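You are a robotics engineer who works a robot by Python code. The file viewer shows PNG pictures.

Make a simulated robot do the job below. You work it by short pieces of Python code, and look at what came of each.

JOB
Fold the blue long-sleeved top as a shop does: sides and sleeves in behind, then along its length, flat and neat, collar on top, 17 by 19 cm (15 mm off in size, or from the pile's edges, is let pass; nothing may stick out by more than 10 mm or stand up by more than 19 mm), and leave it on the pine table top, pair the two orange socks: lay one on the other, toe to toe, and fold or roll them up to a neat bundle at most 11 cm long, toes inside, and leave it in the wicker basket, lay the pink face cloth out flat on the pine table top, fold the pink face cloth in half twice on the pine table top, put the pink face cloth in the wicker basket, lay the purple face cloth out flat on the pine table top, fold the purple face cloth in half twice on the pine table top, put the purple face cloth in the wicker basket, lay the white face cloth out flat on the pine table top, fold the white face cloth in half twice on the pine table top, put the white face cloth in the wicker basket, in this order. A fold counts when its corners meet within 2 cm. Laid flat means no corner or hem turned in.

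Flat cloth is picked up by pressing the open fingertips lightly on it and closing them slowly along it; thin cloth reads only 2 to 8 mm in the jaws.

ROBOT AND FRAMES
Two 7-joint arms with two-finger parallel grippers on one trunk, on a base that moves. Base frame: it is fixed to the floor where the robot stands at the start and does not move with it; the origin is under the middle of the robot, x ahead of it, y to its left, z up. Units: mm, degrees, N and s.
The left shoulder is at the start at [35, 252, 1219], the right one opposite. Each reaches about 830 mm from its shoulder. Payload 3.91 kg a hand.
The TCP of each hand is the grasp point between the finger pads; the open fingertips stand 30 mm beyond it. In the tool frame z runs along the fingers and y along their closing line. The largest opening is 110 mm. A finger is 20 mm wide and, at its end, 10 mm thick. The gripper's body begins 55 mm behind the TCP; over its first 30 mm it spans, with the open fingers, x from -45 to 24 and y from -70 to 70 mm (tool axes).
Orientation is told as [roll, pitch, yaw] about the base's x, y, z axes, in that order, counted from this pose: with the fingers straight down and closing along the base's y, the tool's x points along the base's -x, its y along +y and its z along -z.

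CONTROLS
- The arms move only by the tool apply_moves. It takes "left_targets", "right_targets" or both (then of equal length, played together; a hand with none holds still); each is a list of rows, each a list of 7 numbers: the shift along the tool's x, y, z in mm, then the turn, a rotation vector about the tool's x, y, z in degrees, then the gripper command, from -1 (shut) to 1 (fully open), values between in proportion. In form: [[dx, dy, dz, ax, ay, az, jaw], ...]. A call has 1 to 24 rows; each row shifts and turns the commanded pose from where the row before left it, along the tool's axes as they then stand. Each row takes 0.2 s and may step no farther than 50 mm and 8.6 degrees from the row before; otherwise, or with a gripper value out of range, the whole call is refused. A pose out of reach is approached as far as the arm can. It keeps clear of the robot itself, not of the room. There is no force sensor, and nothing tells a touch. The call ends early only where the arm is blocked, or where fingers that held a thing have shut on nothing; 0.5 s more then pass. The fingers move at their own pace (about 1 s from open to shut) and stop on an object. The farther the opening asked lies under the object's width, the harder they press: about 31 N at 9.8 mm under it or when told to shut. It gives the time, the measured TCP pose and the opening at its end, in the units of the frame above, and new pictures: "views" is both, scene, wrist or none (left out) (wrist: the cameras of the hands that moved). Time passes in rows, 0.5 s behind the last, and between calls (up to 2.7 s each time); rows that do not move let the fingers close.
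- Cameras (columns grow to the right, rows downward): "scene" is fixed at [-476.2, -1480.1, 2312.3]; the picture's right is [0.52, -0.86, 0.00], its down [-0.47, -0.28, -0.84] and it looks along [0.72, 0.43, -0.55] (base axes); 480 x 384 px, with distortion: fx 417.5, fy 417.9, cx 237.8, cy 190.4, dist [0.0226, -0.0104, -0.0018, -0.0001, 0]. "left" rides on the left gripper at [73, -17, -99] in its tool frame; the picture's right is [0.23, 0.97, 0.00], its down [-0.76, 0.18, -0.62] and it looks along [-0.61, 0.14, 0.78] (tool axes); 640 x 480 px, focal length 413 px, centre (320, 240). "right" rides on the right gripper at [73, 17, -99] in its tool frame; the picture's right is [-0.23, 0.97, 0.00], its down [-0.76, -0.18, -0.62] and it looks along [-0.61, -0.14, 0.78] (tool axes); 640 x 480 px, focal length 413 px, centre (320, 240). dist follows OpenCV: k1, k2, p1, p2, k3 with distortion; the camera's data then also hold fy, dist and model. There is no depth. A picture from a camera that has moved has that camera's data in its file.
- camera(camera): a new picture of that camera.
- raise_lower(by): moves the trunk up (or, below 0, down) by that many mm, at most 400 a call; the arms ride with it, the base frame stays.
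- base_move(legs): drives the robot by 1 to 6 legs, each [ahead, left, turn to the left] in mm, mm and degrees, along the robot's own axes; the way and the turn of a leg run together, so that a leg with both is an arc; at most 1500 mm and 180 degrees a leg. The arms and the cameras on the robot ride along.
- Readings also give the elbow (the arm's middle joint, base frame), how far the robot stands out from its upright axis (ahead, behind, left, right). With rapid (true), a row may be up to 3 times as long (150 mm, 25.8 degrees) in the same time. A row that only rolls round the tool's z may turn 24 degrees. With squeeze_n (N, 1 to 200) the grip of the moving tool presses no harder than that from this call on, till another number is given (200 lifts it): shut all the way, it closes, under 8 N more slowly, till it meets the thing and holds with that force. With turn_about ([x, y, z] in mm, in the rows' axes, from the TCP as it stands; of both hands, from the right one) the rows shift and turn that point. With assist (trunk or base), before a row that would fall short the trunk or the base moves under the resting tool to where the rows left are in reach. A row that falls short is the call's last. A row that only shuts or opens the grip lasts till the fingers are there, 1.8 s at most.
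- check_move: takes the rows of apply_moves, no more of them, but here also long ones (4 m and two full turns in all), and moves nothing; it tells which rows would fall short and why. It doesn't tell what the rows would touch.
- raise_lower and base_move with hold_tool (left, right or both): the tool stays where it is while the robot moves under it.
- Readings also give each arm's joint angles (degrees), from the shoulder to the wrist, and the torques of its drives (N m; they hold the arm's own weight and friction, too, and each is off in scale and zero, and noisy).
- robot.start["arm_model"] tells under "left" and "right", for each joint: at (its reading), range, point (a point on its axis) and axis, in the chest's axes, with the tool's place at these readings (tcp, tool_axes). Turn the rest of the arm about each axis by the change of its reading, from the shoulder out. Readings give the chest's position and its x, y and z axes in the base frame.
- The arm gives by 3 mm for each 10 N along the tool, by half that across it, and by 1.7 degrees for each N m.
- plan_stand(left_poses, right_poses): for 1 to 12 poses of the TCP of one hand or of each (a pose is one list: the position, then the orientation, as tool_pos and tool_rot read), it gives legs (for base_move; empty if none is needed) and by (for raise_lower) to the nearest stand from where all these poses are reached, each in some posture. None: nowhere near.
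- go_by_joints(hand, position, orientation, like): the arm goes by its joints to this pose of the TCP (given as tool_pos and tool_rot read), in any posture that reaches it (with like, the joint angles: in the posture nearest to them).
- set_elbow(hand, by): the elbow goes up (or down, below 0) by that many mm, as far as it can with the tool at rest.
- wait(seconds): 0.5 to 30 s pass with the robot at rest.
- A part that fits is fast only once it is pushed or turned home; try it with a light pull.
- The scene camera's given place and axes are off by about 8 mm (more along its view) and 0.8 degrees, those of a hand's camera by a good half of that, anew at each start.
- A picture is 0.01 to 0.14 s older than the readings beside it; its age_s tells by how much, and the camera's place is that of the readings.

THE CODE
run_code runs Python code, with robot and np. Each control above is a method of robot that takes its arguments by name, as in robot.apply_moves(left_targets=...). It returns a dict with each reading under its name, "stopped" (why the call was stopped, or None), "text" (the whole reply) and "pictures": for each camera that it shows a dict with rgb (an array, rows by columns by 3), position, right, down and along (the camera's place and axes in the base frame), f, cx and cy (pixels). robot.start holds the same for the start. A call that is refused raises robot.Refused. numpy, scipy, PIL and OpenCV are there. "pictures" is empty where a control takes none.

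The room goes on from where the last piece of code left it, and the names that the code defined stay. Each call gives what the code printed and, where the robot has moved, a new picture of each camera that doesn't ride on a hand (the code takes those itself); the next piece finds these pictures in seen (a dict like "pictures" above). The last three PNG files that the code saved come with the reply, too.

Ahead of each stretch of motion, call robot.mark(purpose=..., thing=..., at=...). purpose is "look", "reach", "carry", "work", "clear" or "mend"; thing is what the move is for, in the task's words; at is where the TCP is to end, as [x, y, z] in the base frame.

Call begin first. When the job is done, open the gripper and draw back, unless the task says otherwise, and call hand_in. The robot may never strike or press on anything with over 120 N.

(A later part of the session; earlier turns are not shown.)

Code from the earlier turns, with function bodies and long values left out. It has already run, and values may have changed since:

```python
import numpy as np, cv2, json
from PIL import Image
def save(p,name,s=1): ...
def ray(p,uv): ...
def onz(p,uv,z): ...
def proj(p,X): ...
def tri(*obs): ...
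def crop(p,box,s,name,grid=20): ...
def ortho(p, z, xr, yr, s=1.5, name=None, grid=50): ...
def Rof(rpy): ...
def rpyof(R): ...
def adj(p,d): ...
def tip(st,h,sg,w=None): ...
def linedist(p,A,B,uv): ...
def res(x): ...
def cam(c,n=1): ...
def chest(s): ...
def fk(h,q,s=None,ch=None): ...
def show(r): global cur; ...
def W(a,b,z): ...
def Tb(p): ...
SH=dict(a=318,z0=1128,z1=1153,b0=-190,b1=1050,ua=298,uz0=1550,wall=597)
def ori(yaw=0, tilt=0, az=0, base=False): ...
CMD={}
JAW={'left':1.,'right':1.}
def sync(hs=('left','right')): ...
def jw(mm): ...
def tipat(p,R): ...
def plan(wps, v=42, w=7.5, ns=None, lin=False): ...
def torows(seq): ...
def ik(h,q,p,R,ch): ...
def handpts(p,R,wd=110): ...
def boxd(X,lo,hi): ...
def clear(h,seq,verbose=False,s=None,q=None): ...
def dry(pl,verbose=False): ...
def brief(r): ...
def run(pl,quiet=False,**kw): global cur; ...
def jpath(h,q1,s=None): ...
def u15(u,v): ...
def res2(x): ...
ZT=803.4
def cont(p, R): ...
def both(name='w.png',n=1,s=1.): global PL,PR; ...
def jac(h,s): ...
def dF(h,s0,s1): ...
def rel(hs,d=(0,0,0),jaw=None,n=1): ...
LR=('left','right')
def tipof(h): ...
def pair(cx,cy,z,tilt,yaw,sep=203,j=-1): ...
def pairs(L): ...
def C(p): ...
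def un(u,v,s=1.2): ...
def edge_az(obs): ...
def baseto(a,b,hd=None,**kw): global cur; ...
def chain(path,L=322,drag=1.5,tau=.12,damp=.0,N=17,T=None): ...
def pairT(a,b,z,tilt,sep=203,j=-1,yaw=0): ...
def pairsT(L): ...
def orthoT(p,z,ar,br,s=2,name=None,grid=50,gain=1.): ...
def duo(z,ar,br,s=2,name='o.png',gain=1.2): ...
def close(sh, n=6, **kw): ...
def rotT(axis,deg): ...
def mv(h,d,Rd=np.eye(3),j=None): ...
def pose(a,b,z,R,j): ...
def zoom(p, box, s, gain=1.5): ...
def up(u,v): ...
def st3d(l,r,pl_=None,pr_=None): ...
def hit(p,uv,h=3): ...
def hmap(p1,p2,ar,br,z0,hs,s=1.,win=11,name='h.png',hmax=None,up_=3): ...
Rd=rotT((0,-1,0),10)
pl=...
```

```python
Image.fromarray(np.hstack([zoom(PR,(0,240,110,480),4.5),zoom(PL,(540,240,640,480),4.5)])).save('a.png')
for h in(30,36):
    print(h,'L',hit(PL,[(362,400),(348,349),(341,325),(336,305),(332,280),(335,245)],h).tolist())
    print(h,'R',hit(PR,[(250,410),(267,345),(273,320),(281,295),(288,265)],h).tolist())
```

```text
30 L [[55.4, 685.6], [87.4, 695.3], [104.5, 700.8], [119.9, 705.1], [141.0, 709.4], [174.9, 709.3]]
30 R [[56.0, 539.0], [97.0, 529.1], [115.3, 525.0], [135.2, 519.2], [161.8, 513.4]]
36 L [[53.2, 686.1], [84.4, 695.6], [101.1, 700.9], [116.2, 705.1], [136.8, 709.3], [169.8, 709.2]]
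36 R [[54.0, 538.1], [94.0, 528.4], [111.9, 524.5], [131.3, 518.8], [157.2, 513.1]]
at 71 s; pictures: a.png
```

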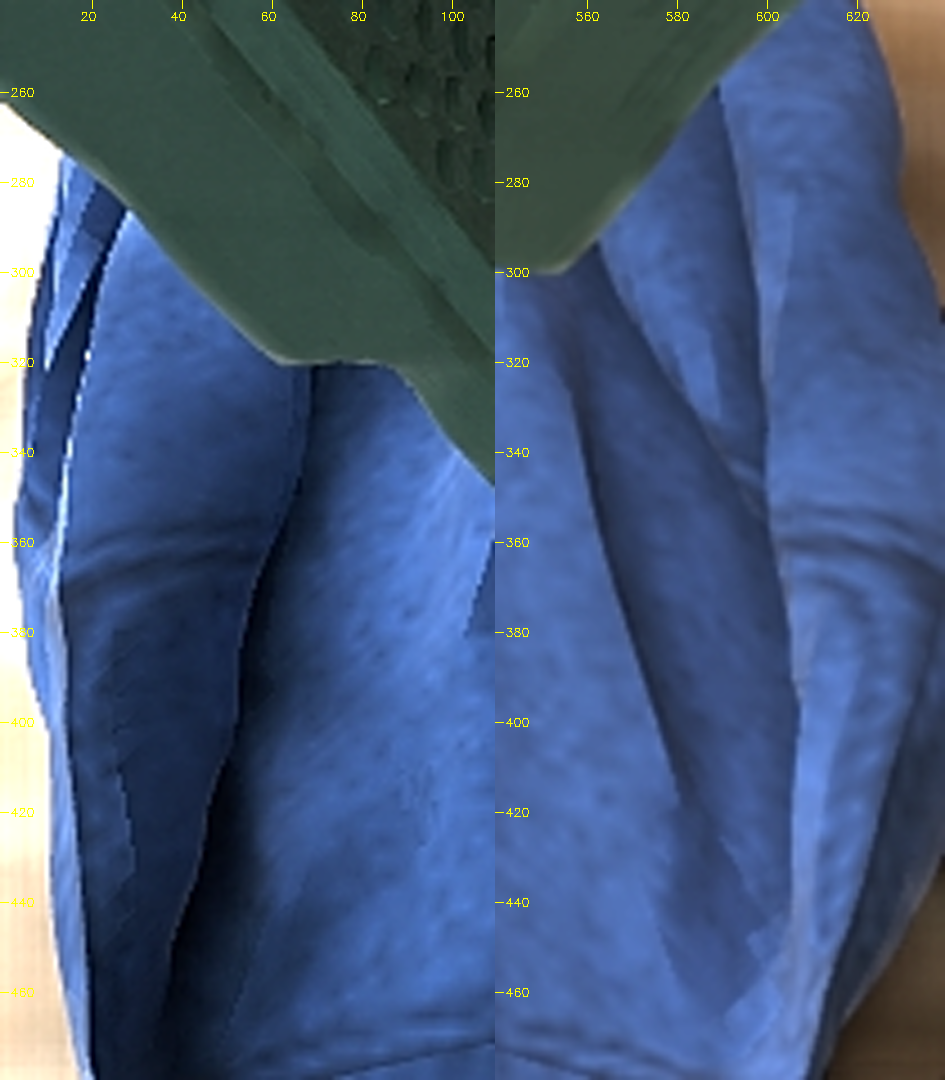

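```python
print(st3d((348,349),(13,369)))
PLa,PRa=PL,PR
Rg=ori(0,20,15)
pl=plan({'left':[pose(150,830,950,ori(-15,10,-10),jw(80)),pose(265,860,900,ori(-25,22,-15),jw(60))],
         'right':[pose(90,590,940,ori(4,10,15),jw(80)),pose(165,698,875,Rg,jw(40))]},v=36);dry(pl)
```

```text
(array([ 94.1, 695.1,  22.7]), 2.7)
left min clear shelf/upper/table/wall [ 81. 374. 162. 301.] ikerr 0.0 q_end [ 103.   43. -104.   87.   75.  -55.   25.] elb [ 232.  264. 1194.]
right min clear shelf/upper/table/wall [176. 398. 137. 422.] ikerr 0.0 q_end [ 81.  -0. -82.  79.  46. -83.  78.] elb [ 372. -402. 1082.]
rows 9 arm-arm 56.0 at row 9
check: every row is in reach
at 71 s; pictures: scene
```

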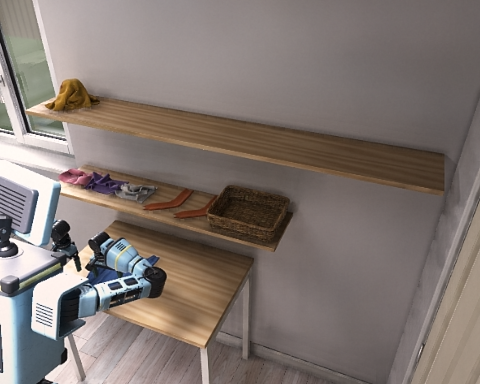

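```python
pl=plan({'left':[pose(150,845,950,ori(-20,10,-20),jw(80)),pose(275,890,905,ori(-50,22,-35),jw(60))],
         'right':[pose(90,590,940,ori(4,10,15),jw(80)),pose(165,698,872,Rg,jw(40))]},v=36)
robot.mark(purpose='reach',thing='blue long-sleeved top',at=W(178,702,850).round().tolist())
run(pl);both(s=1.2,n=3)
H,Q=hmap(PLa,PR,(130,330),(640,790),ZT,np.arange(-2,46,1.),s=1.5,up_=3,win=12)
```

```text
t 73.2 stopped None
  left tip(T) [275.2 889.8 904.9] dev [ 0.3 -0.2 -0.1] 0.3 w 60.0 elb(T) [ -55. 1076. 1189.] q [101, 46, -100, 79, 89, -53, -17] tq [21.1, 0.6, 7.7, 1.0, -0.1, 0.4, 0.1]
  right tip(T) [166.1 697.8 872.1] dev [ 1.1 -0.2  0.1] 0.2 w 39.9 elb(T) [  -4.  386. 1085.] q [82, 0, -83, 78, 47, -82, 78] tq [19.0, -2.2, 7.6, 3.8, -0.4, 0.2, 0.1]
at 73 s; pictures: scene, w.png, h.png
```

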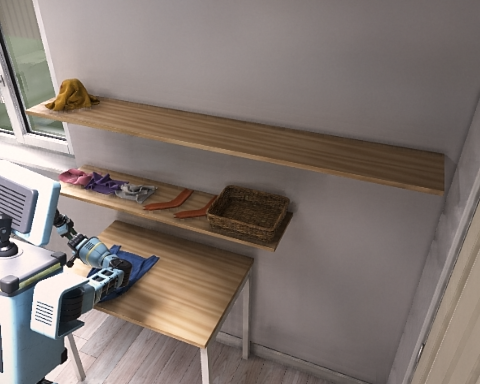

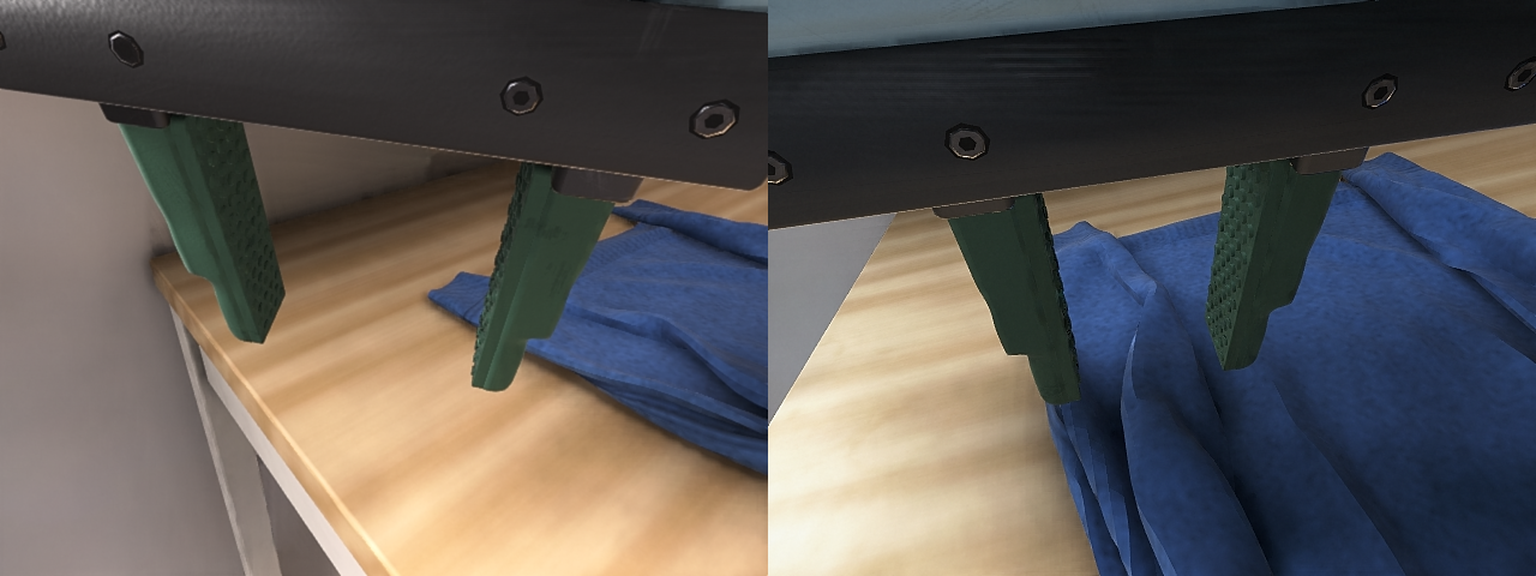

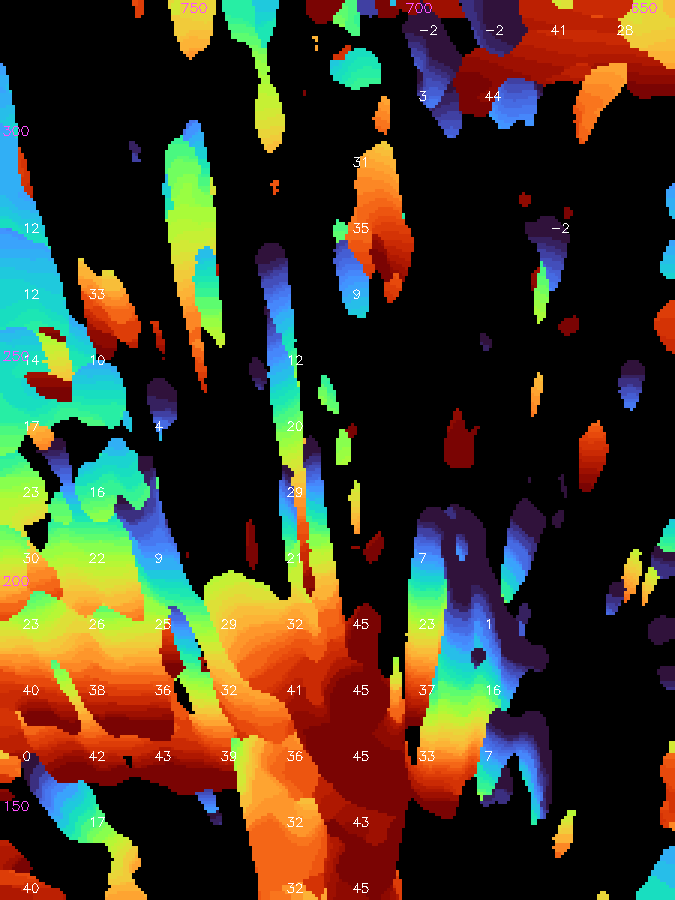

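```python
Image.fromarray(zoom(PL,(420,180,640,420),5)).save('a.png')
for a,b in((175,709),(200,706),(230,700),(260,690),(290,678)):
    print(a,b,[np.round(np.array([639,479])-proj(C(PL),W(a,b,ZT+h))[0]).tolist() for h in(15,25,35)])
print(hit(PR,[(294,330),(297,360),(304,410),(303,285)],30))
```

```text
175 709 [[707.0, 380.0], [715.0, 367.0], [724.0, 352.0]]
200 706 [[653.0, 350.0], [659.0, 337.0], [667.0, 323.0]]
230 700 [[600.0, 319.0], [605.0, 306.0], [611.0, 293.0]]
260 690 [[559.0, 290.0], [563.0, 278.0], [567.0, 266.0]]
290 678 [[527.0, 266.0], [530.0, 255.0], [533.0, 243.0]]
[[192.7 709.8]
 [175.  711. ]
 [150.8 711.9]
 [222.8 700.6]]
at 73 s; pictures: a.png
```

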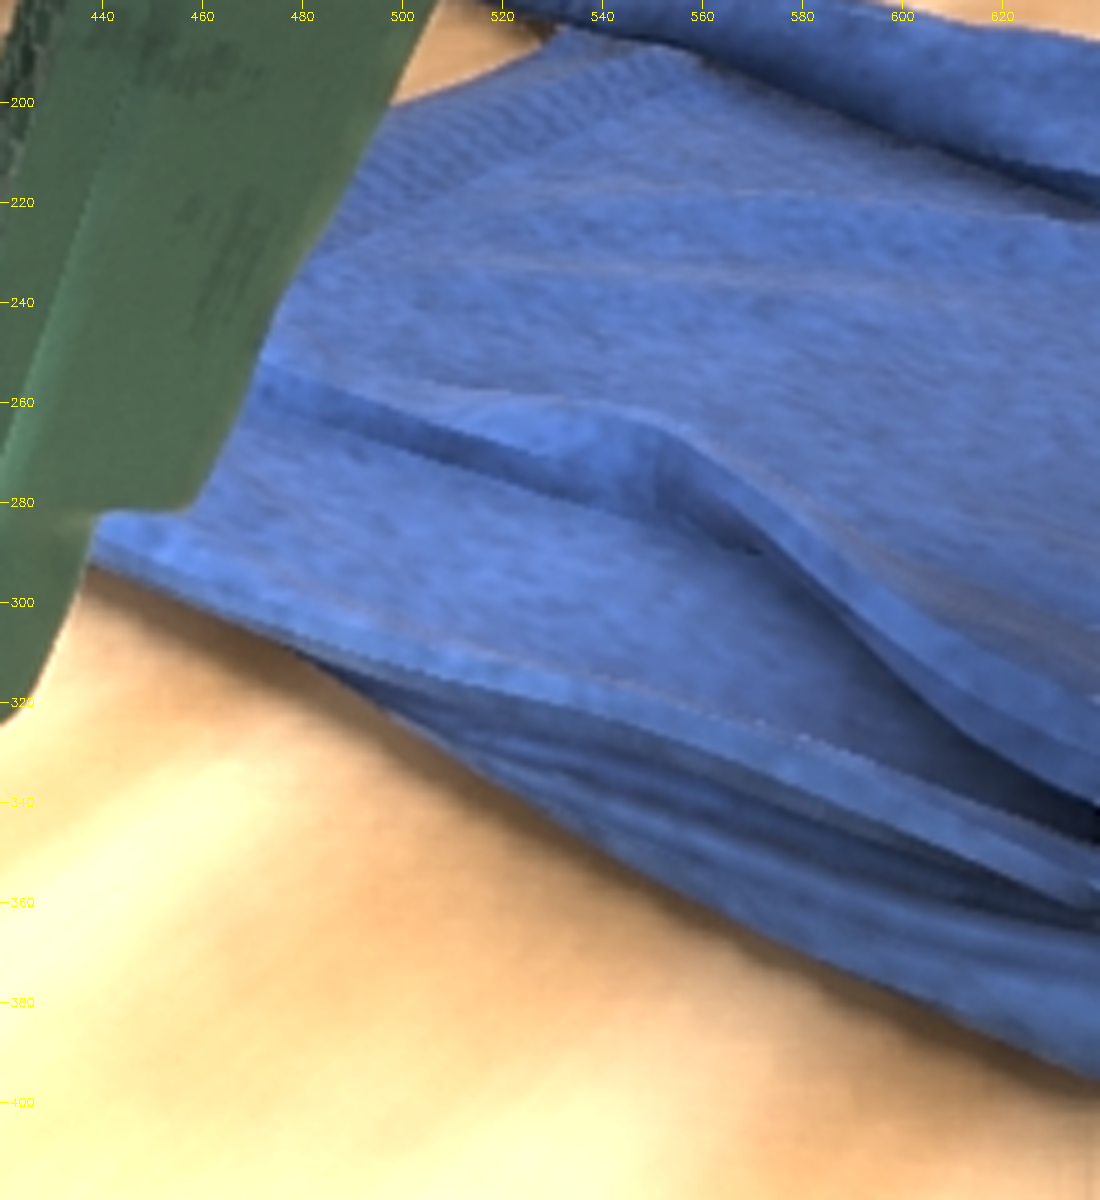

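```python
Rg=ori(0,22,0)
g=W(178,701,ZT+8)
pl=plan({'right':[(cont(g+[0,0,26],Rg),Rg,jw(30)),(cont(g,Rg),Rg,jw(30))]},v=[22,13]);dry(pl)
run(pl);both('w0.png');
close({'right':(0,-5,0)},n=5);both(s=1.2)
```

```text
right min clear shelf/upper/table/wall [172. 462.  81. 405.] ikerr 0.2 q_end [ 79.  -7. -88.  64.  42. -76.  76.] elb [ 355. -369. 1071.]
left min clear shelf/upper/table/wall [ 58. 393. 165. 274.] ikerr 0.0 q_end [ 101.   46. -100.   79.   89.  -53.  -17.] elb [ 220.  274. 1189.]
rows 4 arm-arm 75.0 at row 2
check: every row is in reach
t 74.4 stopped None
  left tip(T) [275.1 889.6 905.6] dev [ 0.  -0.5  0.6] 0.3 w 60.0 elb(T) [ -55. 1077. 1189.] q [101, 46, -100, 79, 89, -53, -16] tq [20.1, 0.4, 7.9, 0.7, 0.0, 0.4, 0.0]
  right tip(T) [188.  700.5 815.3] dev [ 1.2 -0.6  0.3] 0.2 w 29.7 elb(T) [ -16.  421. 1072.] q [80, -6, -88, 64, 42, -76, 76] tq [19.1, -2.7, 6.8, 3.6, -0.3, 0.2, 0.0]
t 75.6 stopped None
  left tip(T) [275.  889.5 905.2] dev [-0.1 -0.6  0.2] 0.3 w 60.0 elb(T) [ -55. 1077. 1189.] q [101, 46, -100, 79, 89, -53, -16] tq [20.7, 0.1, 7.9, 1.0, -0.0, 0.3, 0.1]
  right tip(T) [188.  695.1 815.3] dev [ 1.1 -1.   0.3] 0.2 w 3.0 elb(T) [ -15.  415. 1071.] q [80, -6, -88, 65, 42, -76, 76] tq [18.9, -2.9, 6.7, 3.7, -0.3, 0.1, -0.0]
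at 76 s; pictures: scene, w0.png, w.png
```

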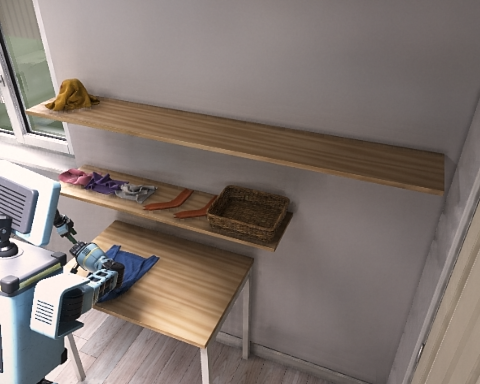

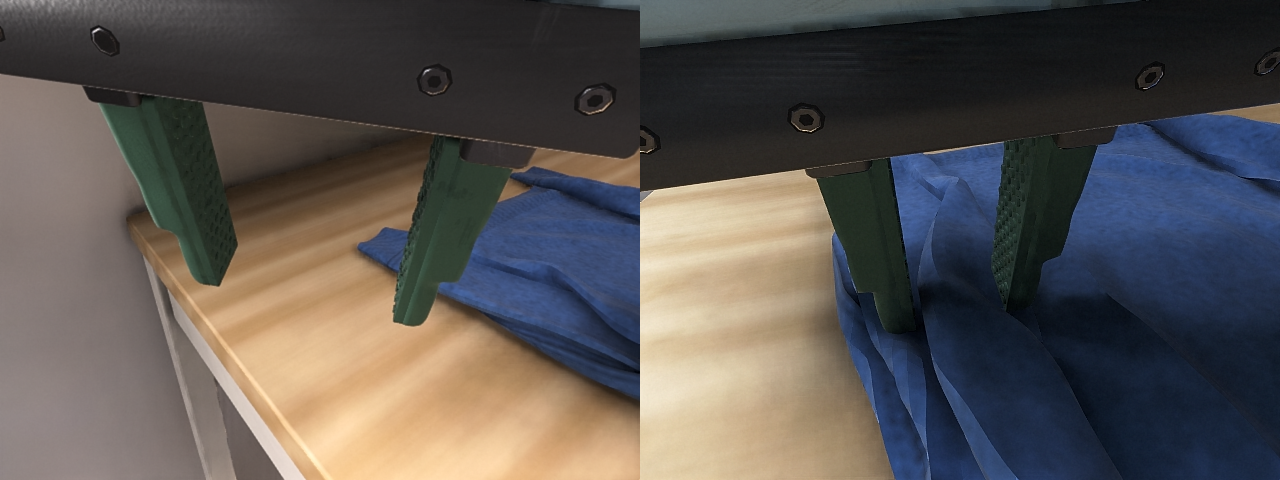

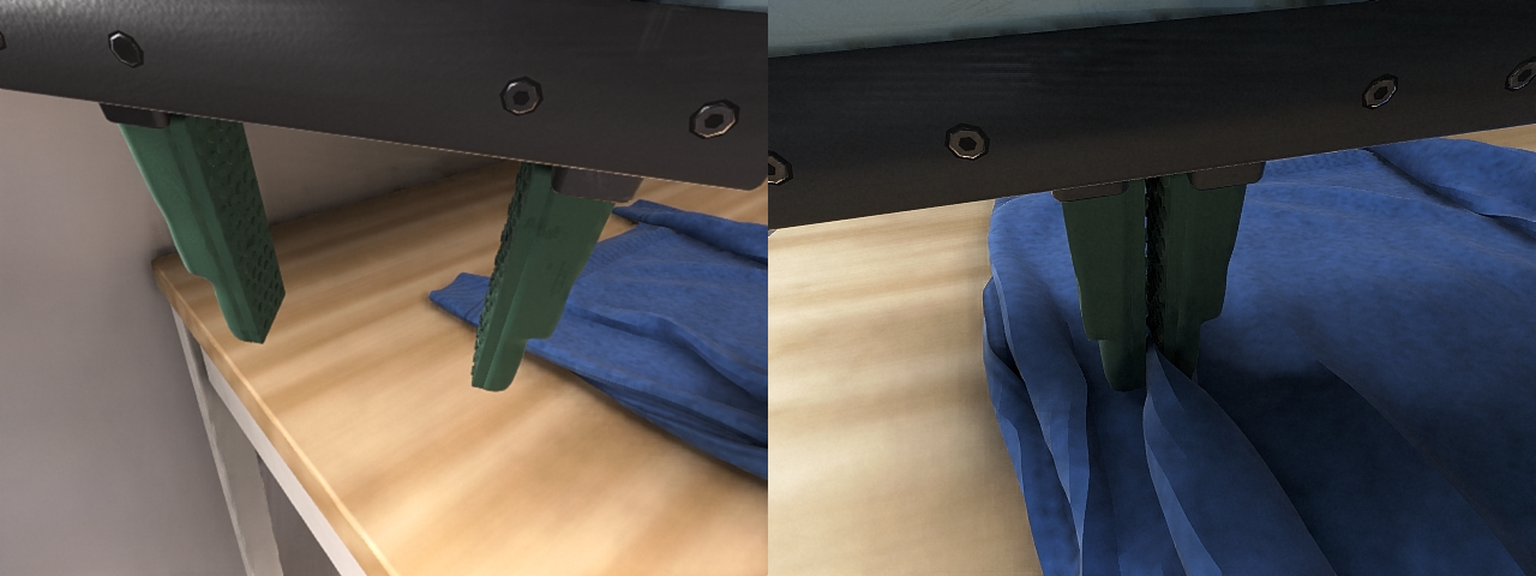

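```python
pl=plan({'right':[pose(178,705,850,ori(10,22,10),-1),pose(142,765,858,ori(35,22,35),-1),pose(113,812,822,ori(55,22,55),-1)]},v=22);dry(pl)
robot.mark(purpose='work',thing='blue long-sleeved top',at=pl['right'][-1][0].round().tolist())
run(pl);both(s=1.2,n=2);S5=cam('scene',4)
Image.fromarray(np.hstack([orthoT(p,ZT+8,(-10,430),(450,900),1.7,gain=1.3) for p in(PL,S5)])).save('o.png')
```

```text
right min clear shelf/upper/table/wall [180. 479.  81. 402.] ikerr 0.0 q_end [ 81. -12. -93.  64.  56. -62.  27.] elb [ 346. -337. 1081.]
left min clear shelf/upper/table/wall [ 58. 393. 165. 274.] ikerr 0.0 q_end [ 101.   46. -100.   79.   89.  -53.  -17.] elb [ 221.  274. 1189.]
rows 8 arm-arm 83.0 at row 1
check: every row is in reach
t 77.9 stopped None
  left tip(T) [275.1 889.6 905.4] dev [ 0.  -0.5  0.4] 0.3 w 60.0 elb(T) [ -55. 1077. 1189.] q [101, 46, -100, 79, 89, -53, -16] tq [20.2, 0.3, 8.0, 0.8, 0.0, 0.4, 0.0]
  right tip(T) [114.1 811.8 822.8] dev [ 1.  -0.2  0.8] 0.2 w 3.0 elb(T) [ -21.  453. 1078.] q [80, -12, -92, 64, 55, -63, 26] tq [17.8, -4.3, 7.3, 3.4, -0.1, 0.5, -0.1]
at 78 s; pictures: scene, w.png, o.png
```

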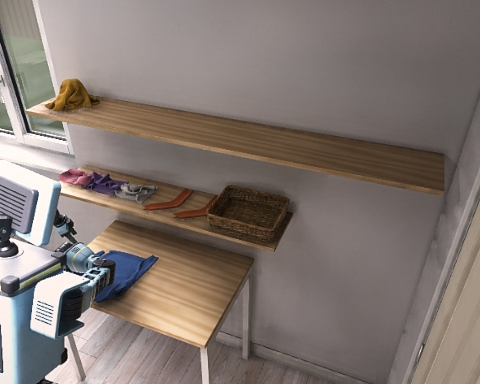

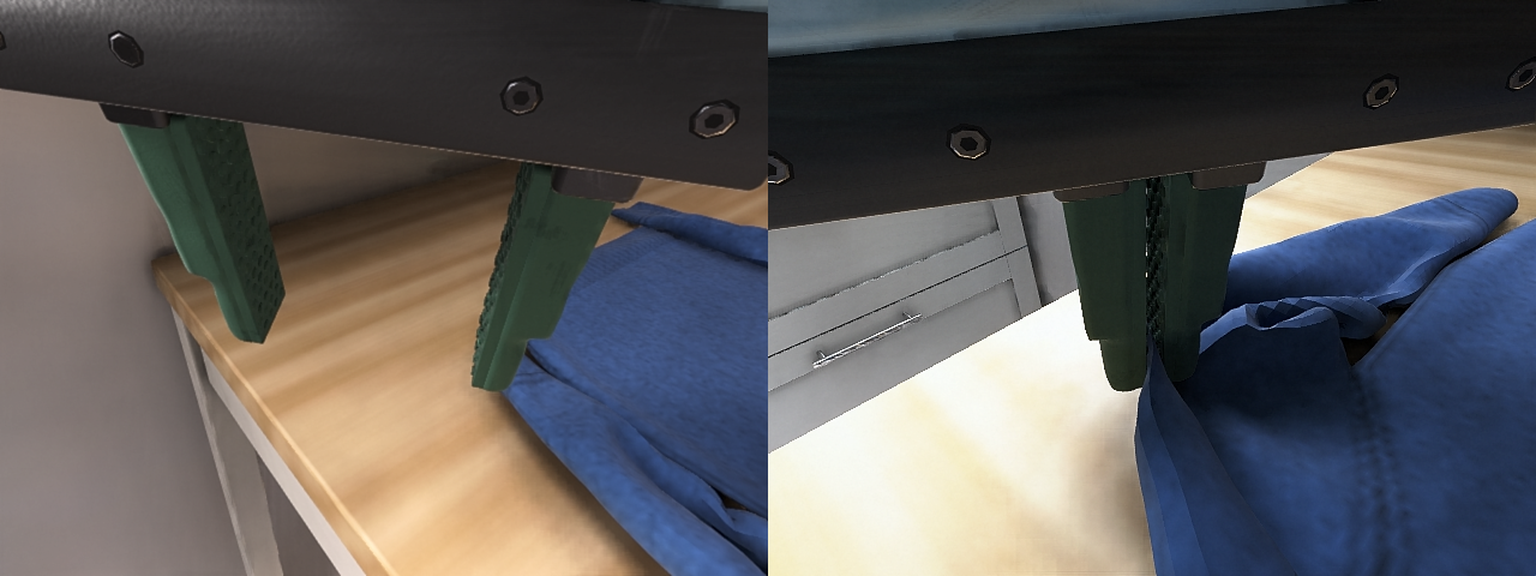

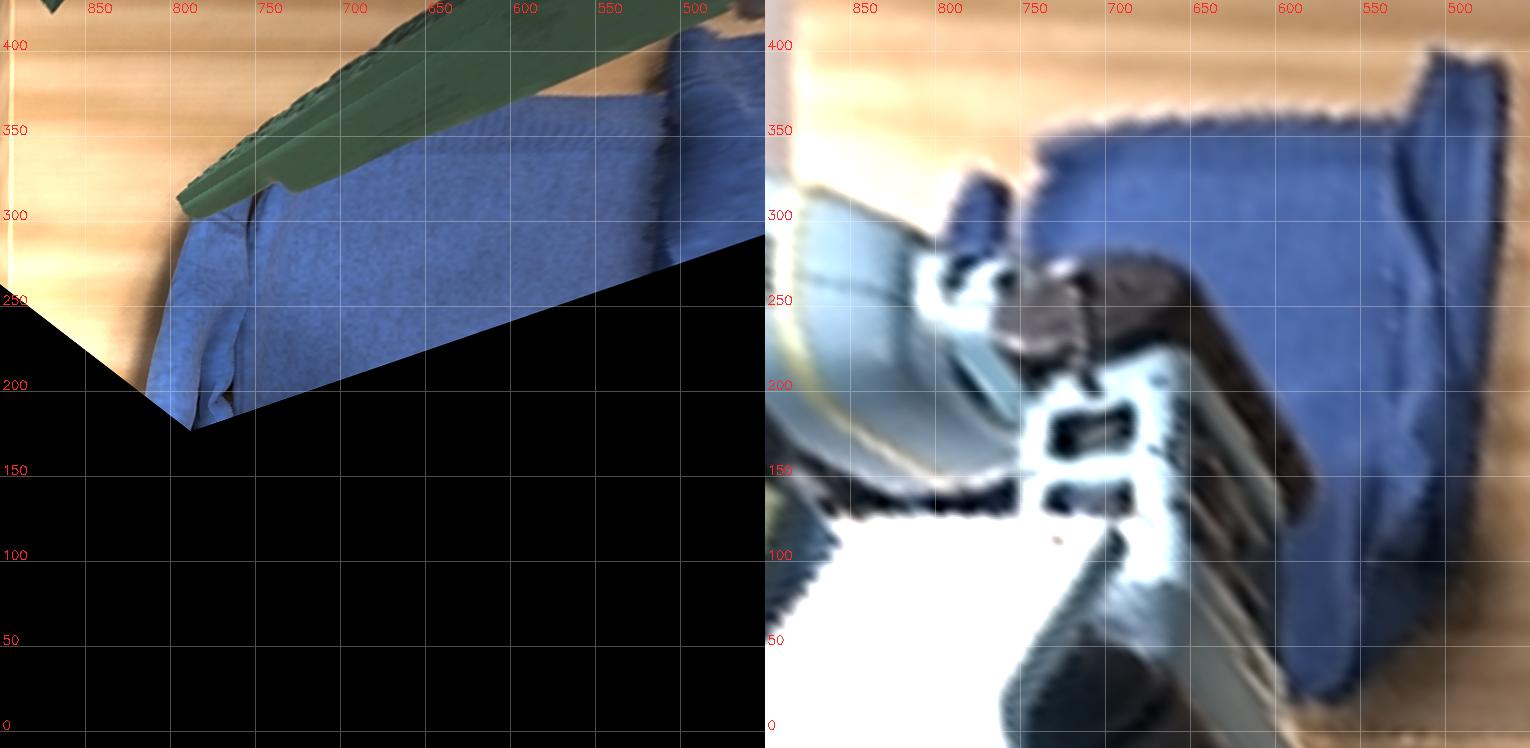

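```python
print('armpit',hit(PR,[(490,305)],4),'seam',hit(PR,[(512,400),(520,470)],6))
Rh=ori(0,30,0)
pl=plan({'left':[pose(300,800,885,ori(-20,26,-15),jw(45)),pose(328,736,850,Rh,jw(36))]},v=30);dry(pl)
robot.mark(purpose='reach',thing='blue long-sleeved top',at=W(335,730,835).round().tolist())
run(pl);both(s=1.2,n=2)
orthoT(PL,ZT+4,(280,420),(620,820),4,'o.png',grid=10,gain=1.2);
```

```text
armpit [[165.8 768.7]] seam [[126.7 745.3]
 [107.8 735.9]]
left min clear shelf/upper/table/wall [ 58. 393.  99. 265.] ikerr 0.3 q_end [  95.   19. -103.   67.   57.  -53.   64.] elb [ 306.  146. 1146.]
right min clear shelf/upper/table/wall [217. 508.  88. 426.] ikerr 0.0 q_end [ 80. -12. -92.  64.  55. -63.  26.] elb [ 346. -338. 1078.]
rows 7 arm-arm -5.0 at row 6
check: every row is in reach
t 79.9 stopped None
  left tip(T) [328.1 735.6 850.8] dev [ 0.1 -0.5  0.8] 0.3 w 36.0 elb(T) [   9.  937. 1144.] q [94, 19, -102, 66, 57, -54, 63] tq [22.3, -0.4, 6.9, 1.2, -0.4, 0.3, 0.0]
  right tip(T) [114.5 811.5 822.7] dev [ 1.4 -0.4  0.7] 0.4 w 3.0 elb(T) [ -22.  453. 1078.] q [80, -12, -92, 64, 55, -63, 26] tq [18.0, -4.5, 6.7, 3.3, -0.0, 0.5, -0.1]
at 80 s; pictures: scene, w.png, o.png
```

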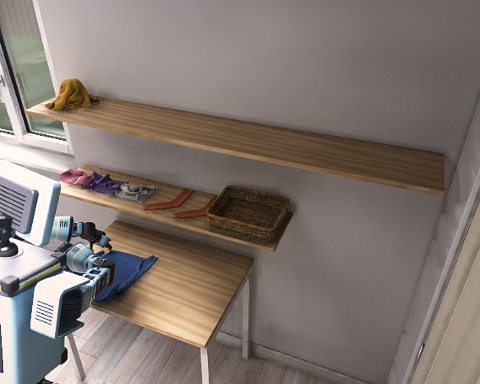

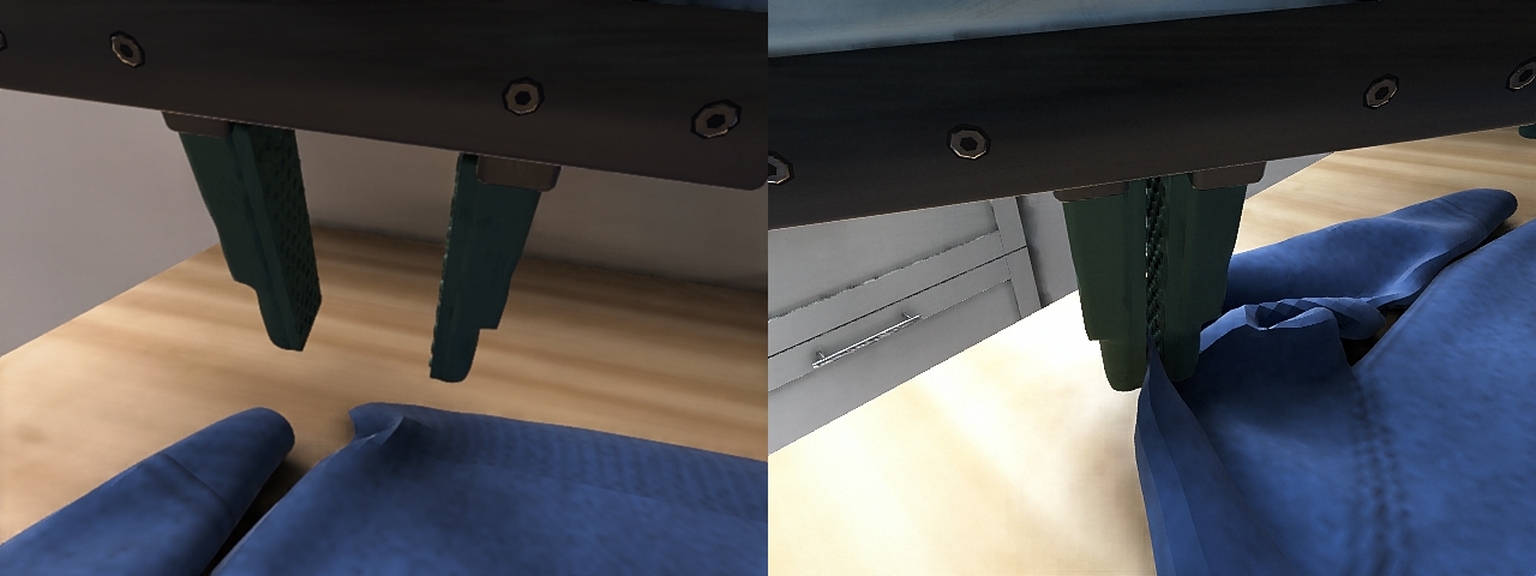

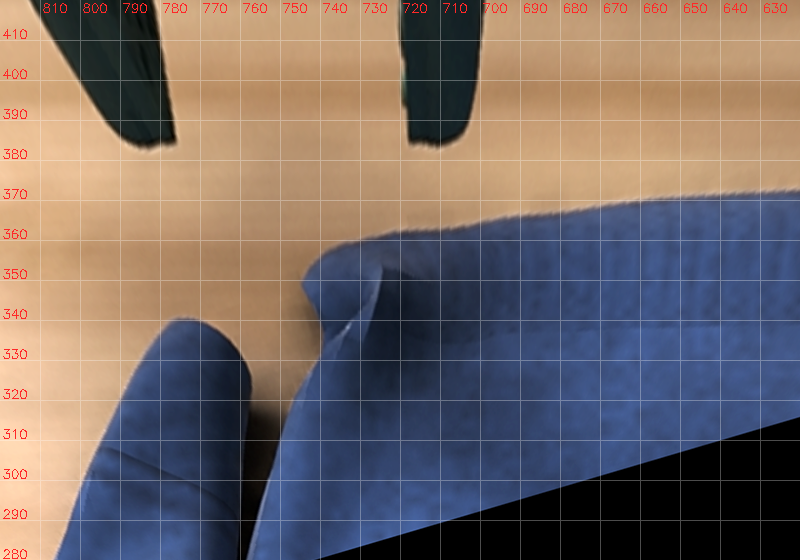

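```python
def dry(pl,verbose=False,mn=(18,12)):
    n=len(next(iter(pl.values())));A={};ok=True
    import io,contextlib
    for h in LR:
        buf=io.StringIO()
        with contextlib.redirect_stdout(buf): A[h]=clear(h,pl[h] if h in pl else [(CMD[h][0],CMD[h][1],JAW[h])],verbose)[0]
        if h in pl: print(buf.getvalue().strip())
        else: A[h]=A[h]*n
    m=1e9
    for h in pl:
        for X,rad in A[h][1:]:
            Xt=Tb(X)
            m=min(m,(boxd(Xt,(SH['a'],SH['b0'],SH['z0']),(600,SH['b1'],SH['z1']))-rad)[12:].min(),(boxd(Xt,(SH['ua'],-800,SH['uz0']),(600,1100,1580))-rad).min(),(boxd(Xt,(0,0,0),(589,893,ZT))-rad)[12:].min(),(SH['wall']-Xt[:,0]-rad).min())
    d=[(np.linalg.norm(a[0][:,None]-b[0][None],axis=2)-a[1][:,None]-b[1][None]).min() for a,b in zip(A['left'],A['right'])]
    kw={}
    for h in pl:
        s=pl[h];idx=np.unique(np.linspace(0,len(s)-1,min(len(s),25)).round().astype(int));kw[h+'_targets']=torows([s[i] for i in idx])
    try: t=robot.check_move(**kw)['text']
    except robot.Refused as e: t='refused '+str(e)
    ok=m>=mn[0] and min(d[1:])>=min(mn[1],d[0]) and t.startswith('every row')
    print('rows',n-1,'room',round(m),'arm-arm',np.round(d[0]),np.round(min(d[1:])),'at',int(np.argmin(d)),'|',t,'| OK' if ok else '| NOT OK')
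    return ok
def go(pl,mn=(18,12),**kw):
    if not dry(pl,mn=mn): raise RuntimeError('path not run')
    return run(pl,**kw)
Rh=ori(-20,31,-20);g=W(332,737,ZT-1)
Rr=ori(55,33,55)
pl=plan({'left':[(cont(g+[0,0,18],Rh),Rh,jw(25)),(cont(g,Rh),Rh,jw(25))],'right':[pose(113,812,823,Rr,-1),pose(113,812,823,Rr,-1)]},v=[16,9])
go(pl);both(s=1.2)
```

```text
left min clear shelf/upper/table/wall [ 81. 436.  54. 243.] ikerr 0.2 q_end [  89.   19. -102.   57.   68.  -39.   32.] elb [ 298.  144. 1118.]
right min clear shelf/upper/table/wall [217. 508.  65. 426.] ikerr 0.0 q_end [ 78.  -6. -93.  74.  44. -54.  35.] elb [ 352. -374. 1061.]
rows 5 room 54 arm-arm 3.0 7.0 at 0 | every row is in reach | OK
t 81.2 stopped None
  left tip(T) [340.5 733.8 810.8] dev [ 0.6 -0.2  3.3] 0.6 w 24.9 elb(T) [   2.  939. 1120.] q [90, 19, -102, 58, 68, -39, 33] tq [18.8, -0.3, 4.8, 1.3, -0.0, -0.1, 0.1]
  right tip(T) [113.8 811.7 823.6] dev [ 0.8 -0.4  0.5] 0.4 w 3.0 elb(T) [ -19.  416. 1062.] q [78, -6, -94, 74, 45, -54, 35] tq [17.4, -4.5, 7.3, 3.5, -0.2, 0.6, -0.2]
at 81 s; pictures: scene, w.png
```

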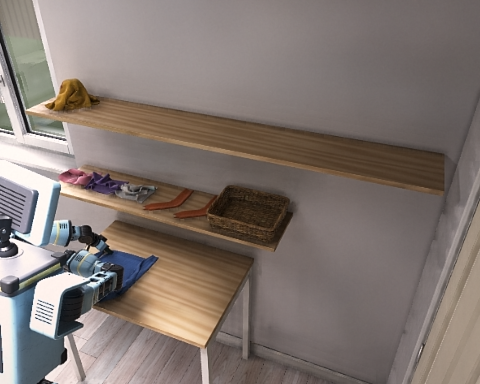

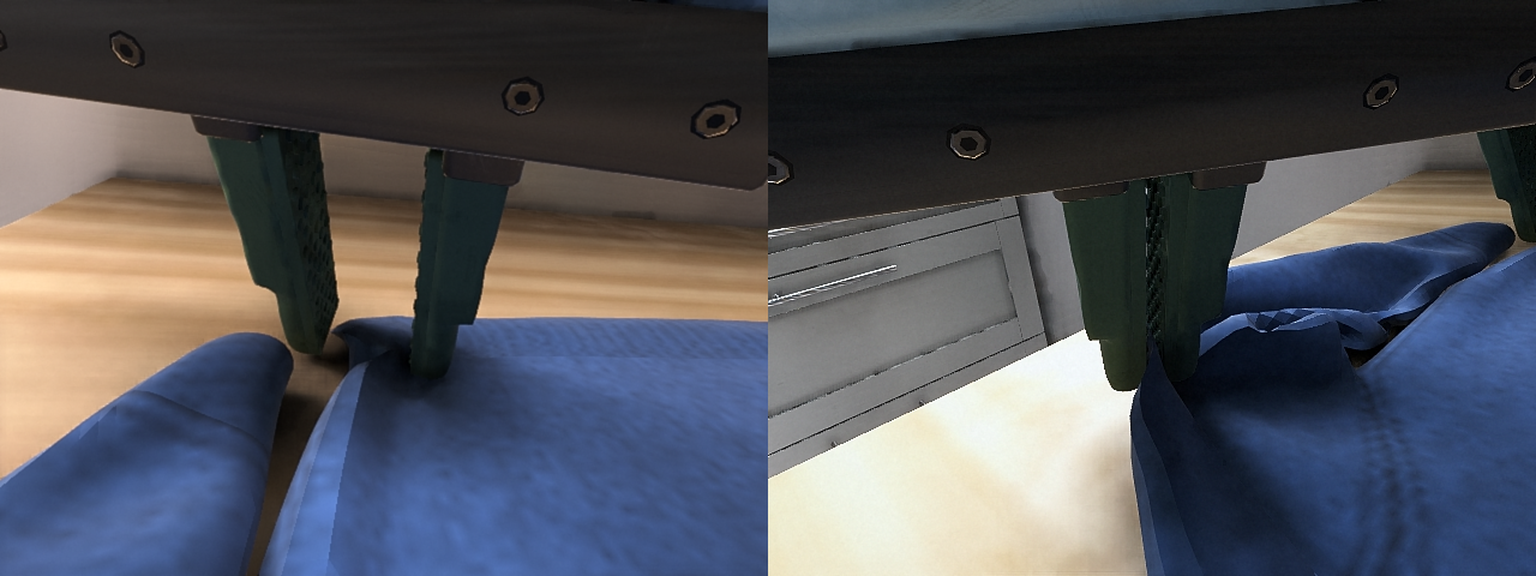

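```python
close({'left':(-3,-8,0)},n=5)
print(Tb(tipof('left')))
def arc(p0,p1,hgt,t):
    p0=np.array(p0,float);p1=np.array(p1,float);s=(1-np.cos(np.pi*t))/2
    return p0+(p1-p0)*s+np.array([0,0,hgt*np.sin(np.pi*t)])
ts=[.2,.4,.6,.8,1]
R_=[pose(*arc((113,812,823),(115,589,822),82,t),ori(55-105*t,33-21*t,55-35*t),-1) for t in ts]
L_=[pose(*arc((337,726,812),(338,665,820),16,t),ori(-20+25*t,31,-20+10*t),-1) for t in ts]
pl=plan({'left':L_,'right':R_},v=26,w=7);dry(pl);both(s=1.2)
```

```text
t 82.4 stopped None
  left tip(T) [338.  726.8 810.5] dev [1.1 0.7 3. ] 0.5 w 2.4 elb(T) [   3.  937. 1120.] q [90, 19, -102, 59, 66, -39, 34] tq [18.7, -2.0, 4.6, 1.7, 0.2, 0.0, 0.1]
  right tip(T) [113.8 811.9 823.4] dev [ 0.8 -0.2  0.3] 0.4 w 3.0 elb(T) [ -19.  416. 1062.] q [78, -6, -94, 74, 45, -54, 35] tq [18.4, -3.6, 7.7, 4.1, -0.3, 0.5, 0.0]
[336.73 726.19 807.34]
left min clear shelf/upper/table/wall [ 89. 449.  54. 246.] ikerr 0.1 q_end [  89.    9. -100.   53.   58.  -48.   66.] elb [ 315.   87. 1116.]
right min clear shelf/upper/table/wall [192. 456.  65. 423.] ikerr 0.0 q_end [ 65.  15. -70.  96.  42. -91. 119.] elb [ 336. -501. 1009.]
rows 16 room 59 arm-arm 26.0 3.0 at 7 | every row is in reach | NOT OK
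at 83 s; pictures: scene, w.png
```

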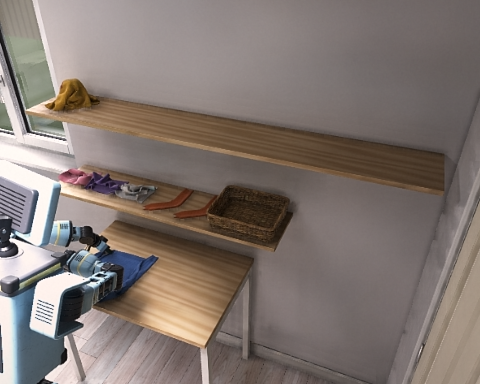

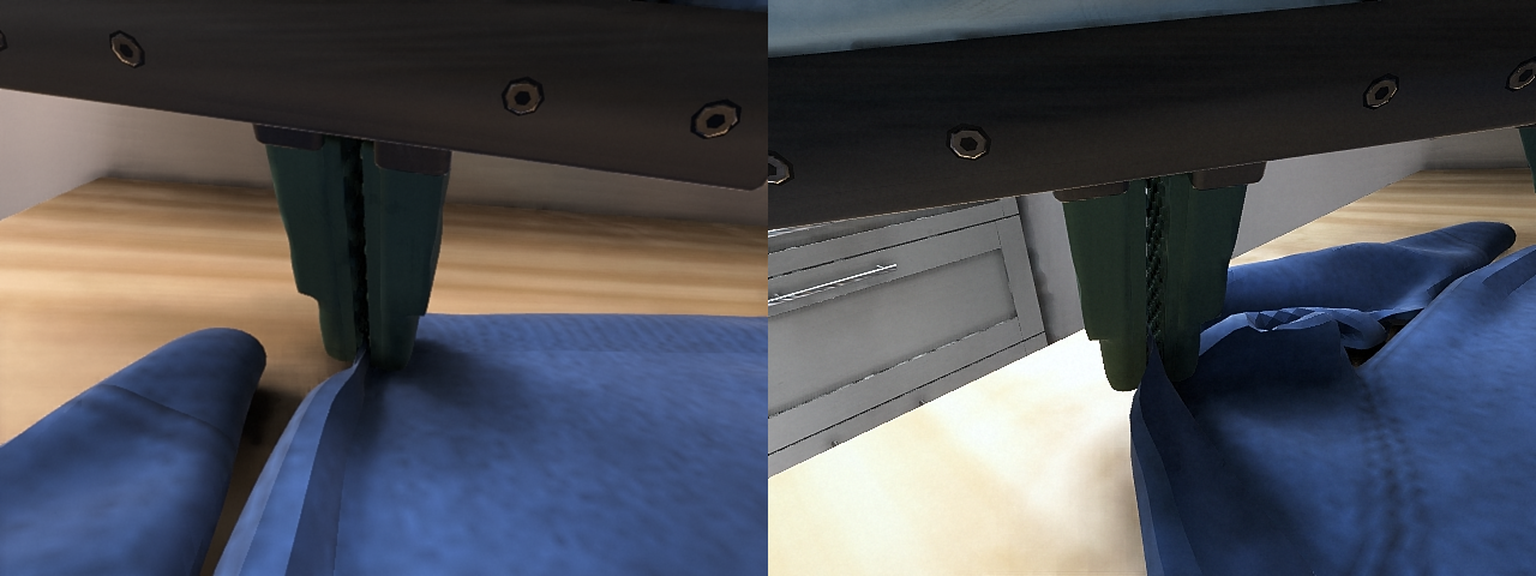

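```python
R_=[pose(*arc((113,812,823),(115,589,823),82,t),ori(55-105*t,36-14*t*t,55-35*t),-1) for t in ts]
L_=[pose(*arc((337,726,812),(338,665,820),16,t),ori(-20+20*t,31,-22+8*t),-1) for t in ts]
pl=plan({'left':L_,'right':R_},v=26,w=7)
robot.mark(purpose='work',thing='blue long-sleeved top',at=pl['right'][-1][0].round().tolist())
go(pl);both(s=1.2,n=2);S5=cam('scene',4);orthoT(S5,ZT+10,(-10,430),(430,850),2,'o.png',gain=1.3);
```

```text
left min clear shelf/upper/table/wall [ 88. 450.  54. 246.] ikerr 0.1 q_end [  90.    9. -100.   54.   60.  -46.   60.] elb [ 314.   92. 1117.]
right min clear shelf/upper/table/wall [215. 485.  65. 437.] ikerr 0.0 q_end [ 59.  18. -68. 103.  29. -88. 120.] elb [ 312. -519.  985.]
rows 15 room 60 arm-arm 26.0 20.0 at 6 | every row is in reach | OK
t 86.0 stopped None
  left tip(T) [338.2 664.7 820.7] dev [ 0.2 -0.2  0.7] 0.1 w 2.1 elb(T) [  11.  883. 1117.] q [90, 9, -100, 54, 60, -46, 60] tq [22.9, -1.1, 5.9, 1.4, -0.3, 0.3, 0.1]
  right tip(T) [116.6 588.2 822.9] dev [ 1.6 -0.8 -0.1] 0.3 w 3.0 elb(T) [-79. 279. 987.] q [59, 18, -68, 103, 30, -87, 120] tq [15.6, -1.3, 6.7, 5.5, -0.2, 0.3, 0.0]
at 86 s; pictures: scene, w.png, o.png
```

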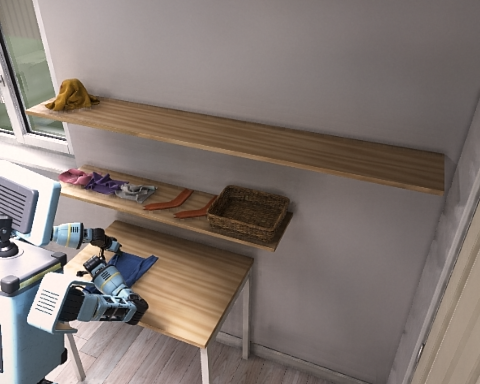

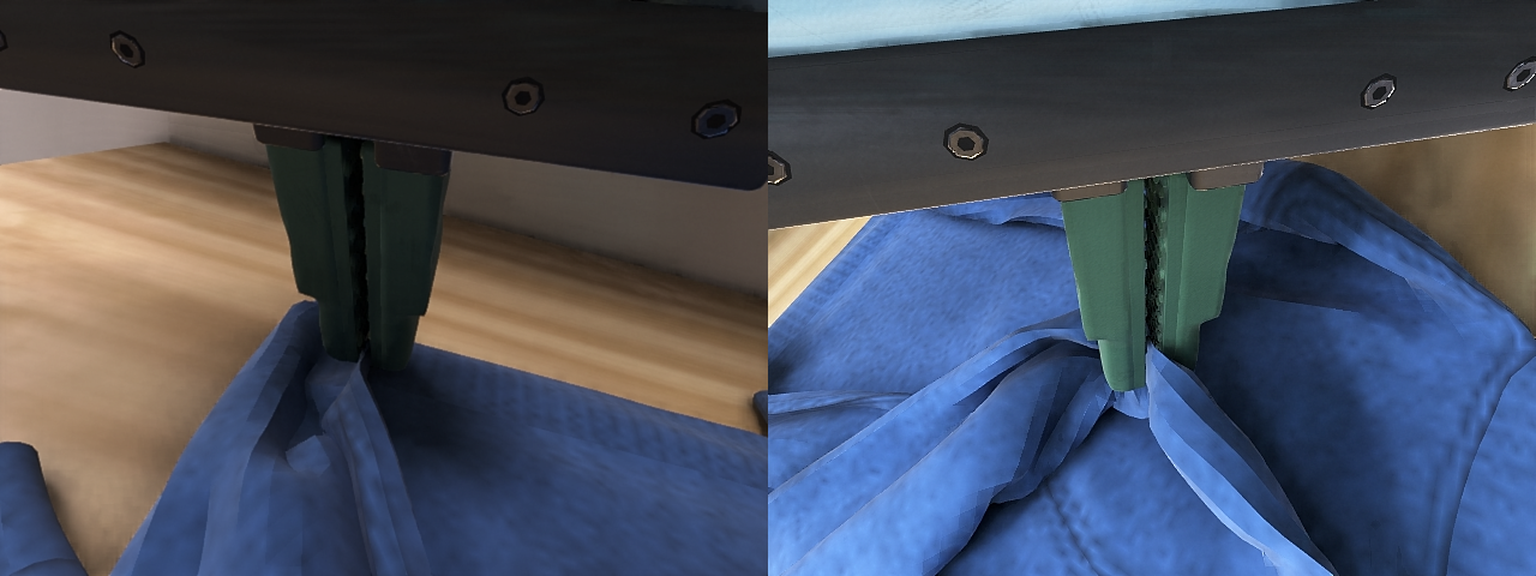

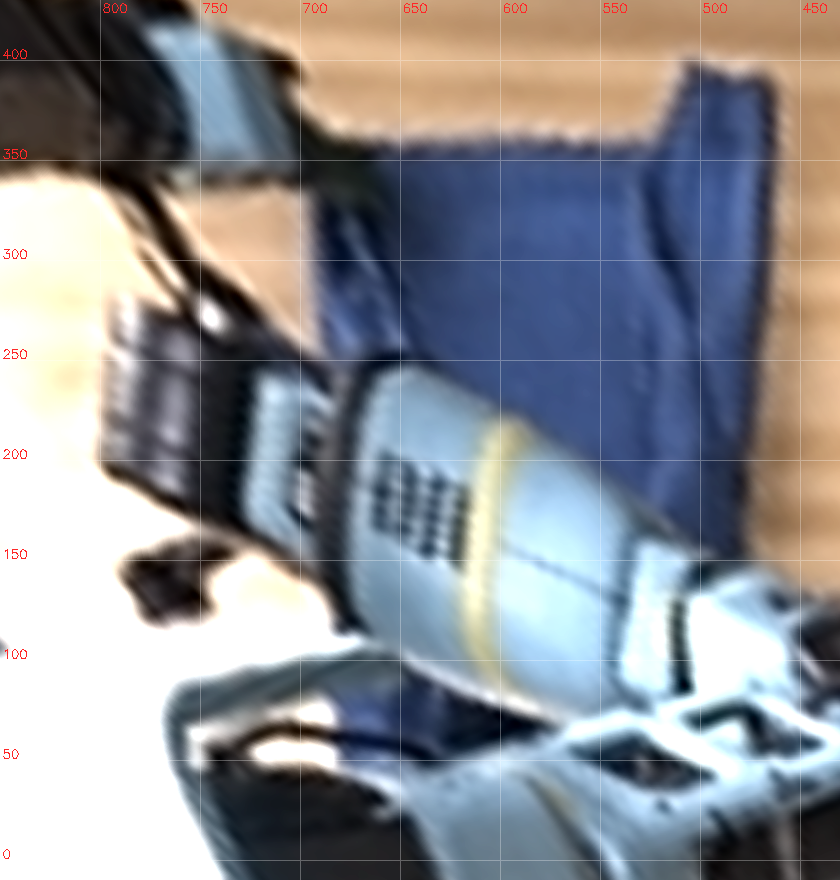

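```python
Rl=CMD['left'][1];Rr=CMD['right'][1]
pl=plan({'left':[pose(338,662,820,Rl,jw(20)),pose(338,658,813,Rl,jw(26)),pose(334,658,850,Rl,jw(34)),pose(220,725,905,ori(-15,15,-15),jw(70)),pose(110,770,950,ori(-25,3,-20),jw(110))],
         'right':[pose(115,589,823,Rr,jw(20)),pose(115,589,830,Rr,jw(30)),pose(112,587,865,Rr,jw(40)),pose(80,555,925,ori(-10,12,20),jw(80)),pose(55,530,960,ori(15,4,20),jw(110))]},ns=[2,2,2,5,4])
robot.mark(purpose='clear',thing='blue long-sleeved top',at=pl['left'][-1][0].round().tolist())
go(pl);both(s=1.2,n=3);duo(ZT+10,(-10,430),(420,830),1.9)
```

```text
left min clear shelf/upper/table/wall [ 64. 377.  59. 255.] ikerr 0.1 q_end [ 108.   40. -100.  110.   85.  -79.   46.] elb [ 248.  250. 1220.]
right min clear shelf/upper/table/wall [197. 399.  71. 440.] ikerr 0.0 q_end [  81.   26.  -69.  116.   69. -106.   68.] elb [ 378. -553. 1096.]
rows 15 room 59 arm-arm 65.0 61.0 at 7 | every row is in reach | OK
t 89.5 stopped None
  left tip(T) [110.  769.9 949.2] dev [-0.1  0.  -0.8] 0.2 w 109.5 elb(T) [ -32. 1049. 1222.] q [108, 40, -101, 110, 85, -78, 46] tq [18.1, -1.2, 7.9, 0.9, 0.1, -0.1, 0.0]
  right tip(T) [ 56.5 529.3 960.1] dev [ 1.6 -0.8  0.1] 0.2 w 109.5 elb(T) [ -14.  226. 1122.] q [87, 28, -75, 116, 73, -100, 69] tq [17.5, 0.4, 7.9, 2.1, -0.1, -0.1, 0.0]
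at 90 s; pictures: scene, w.png, o.png
```

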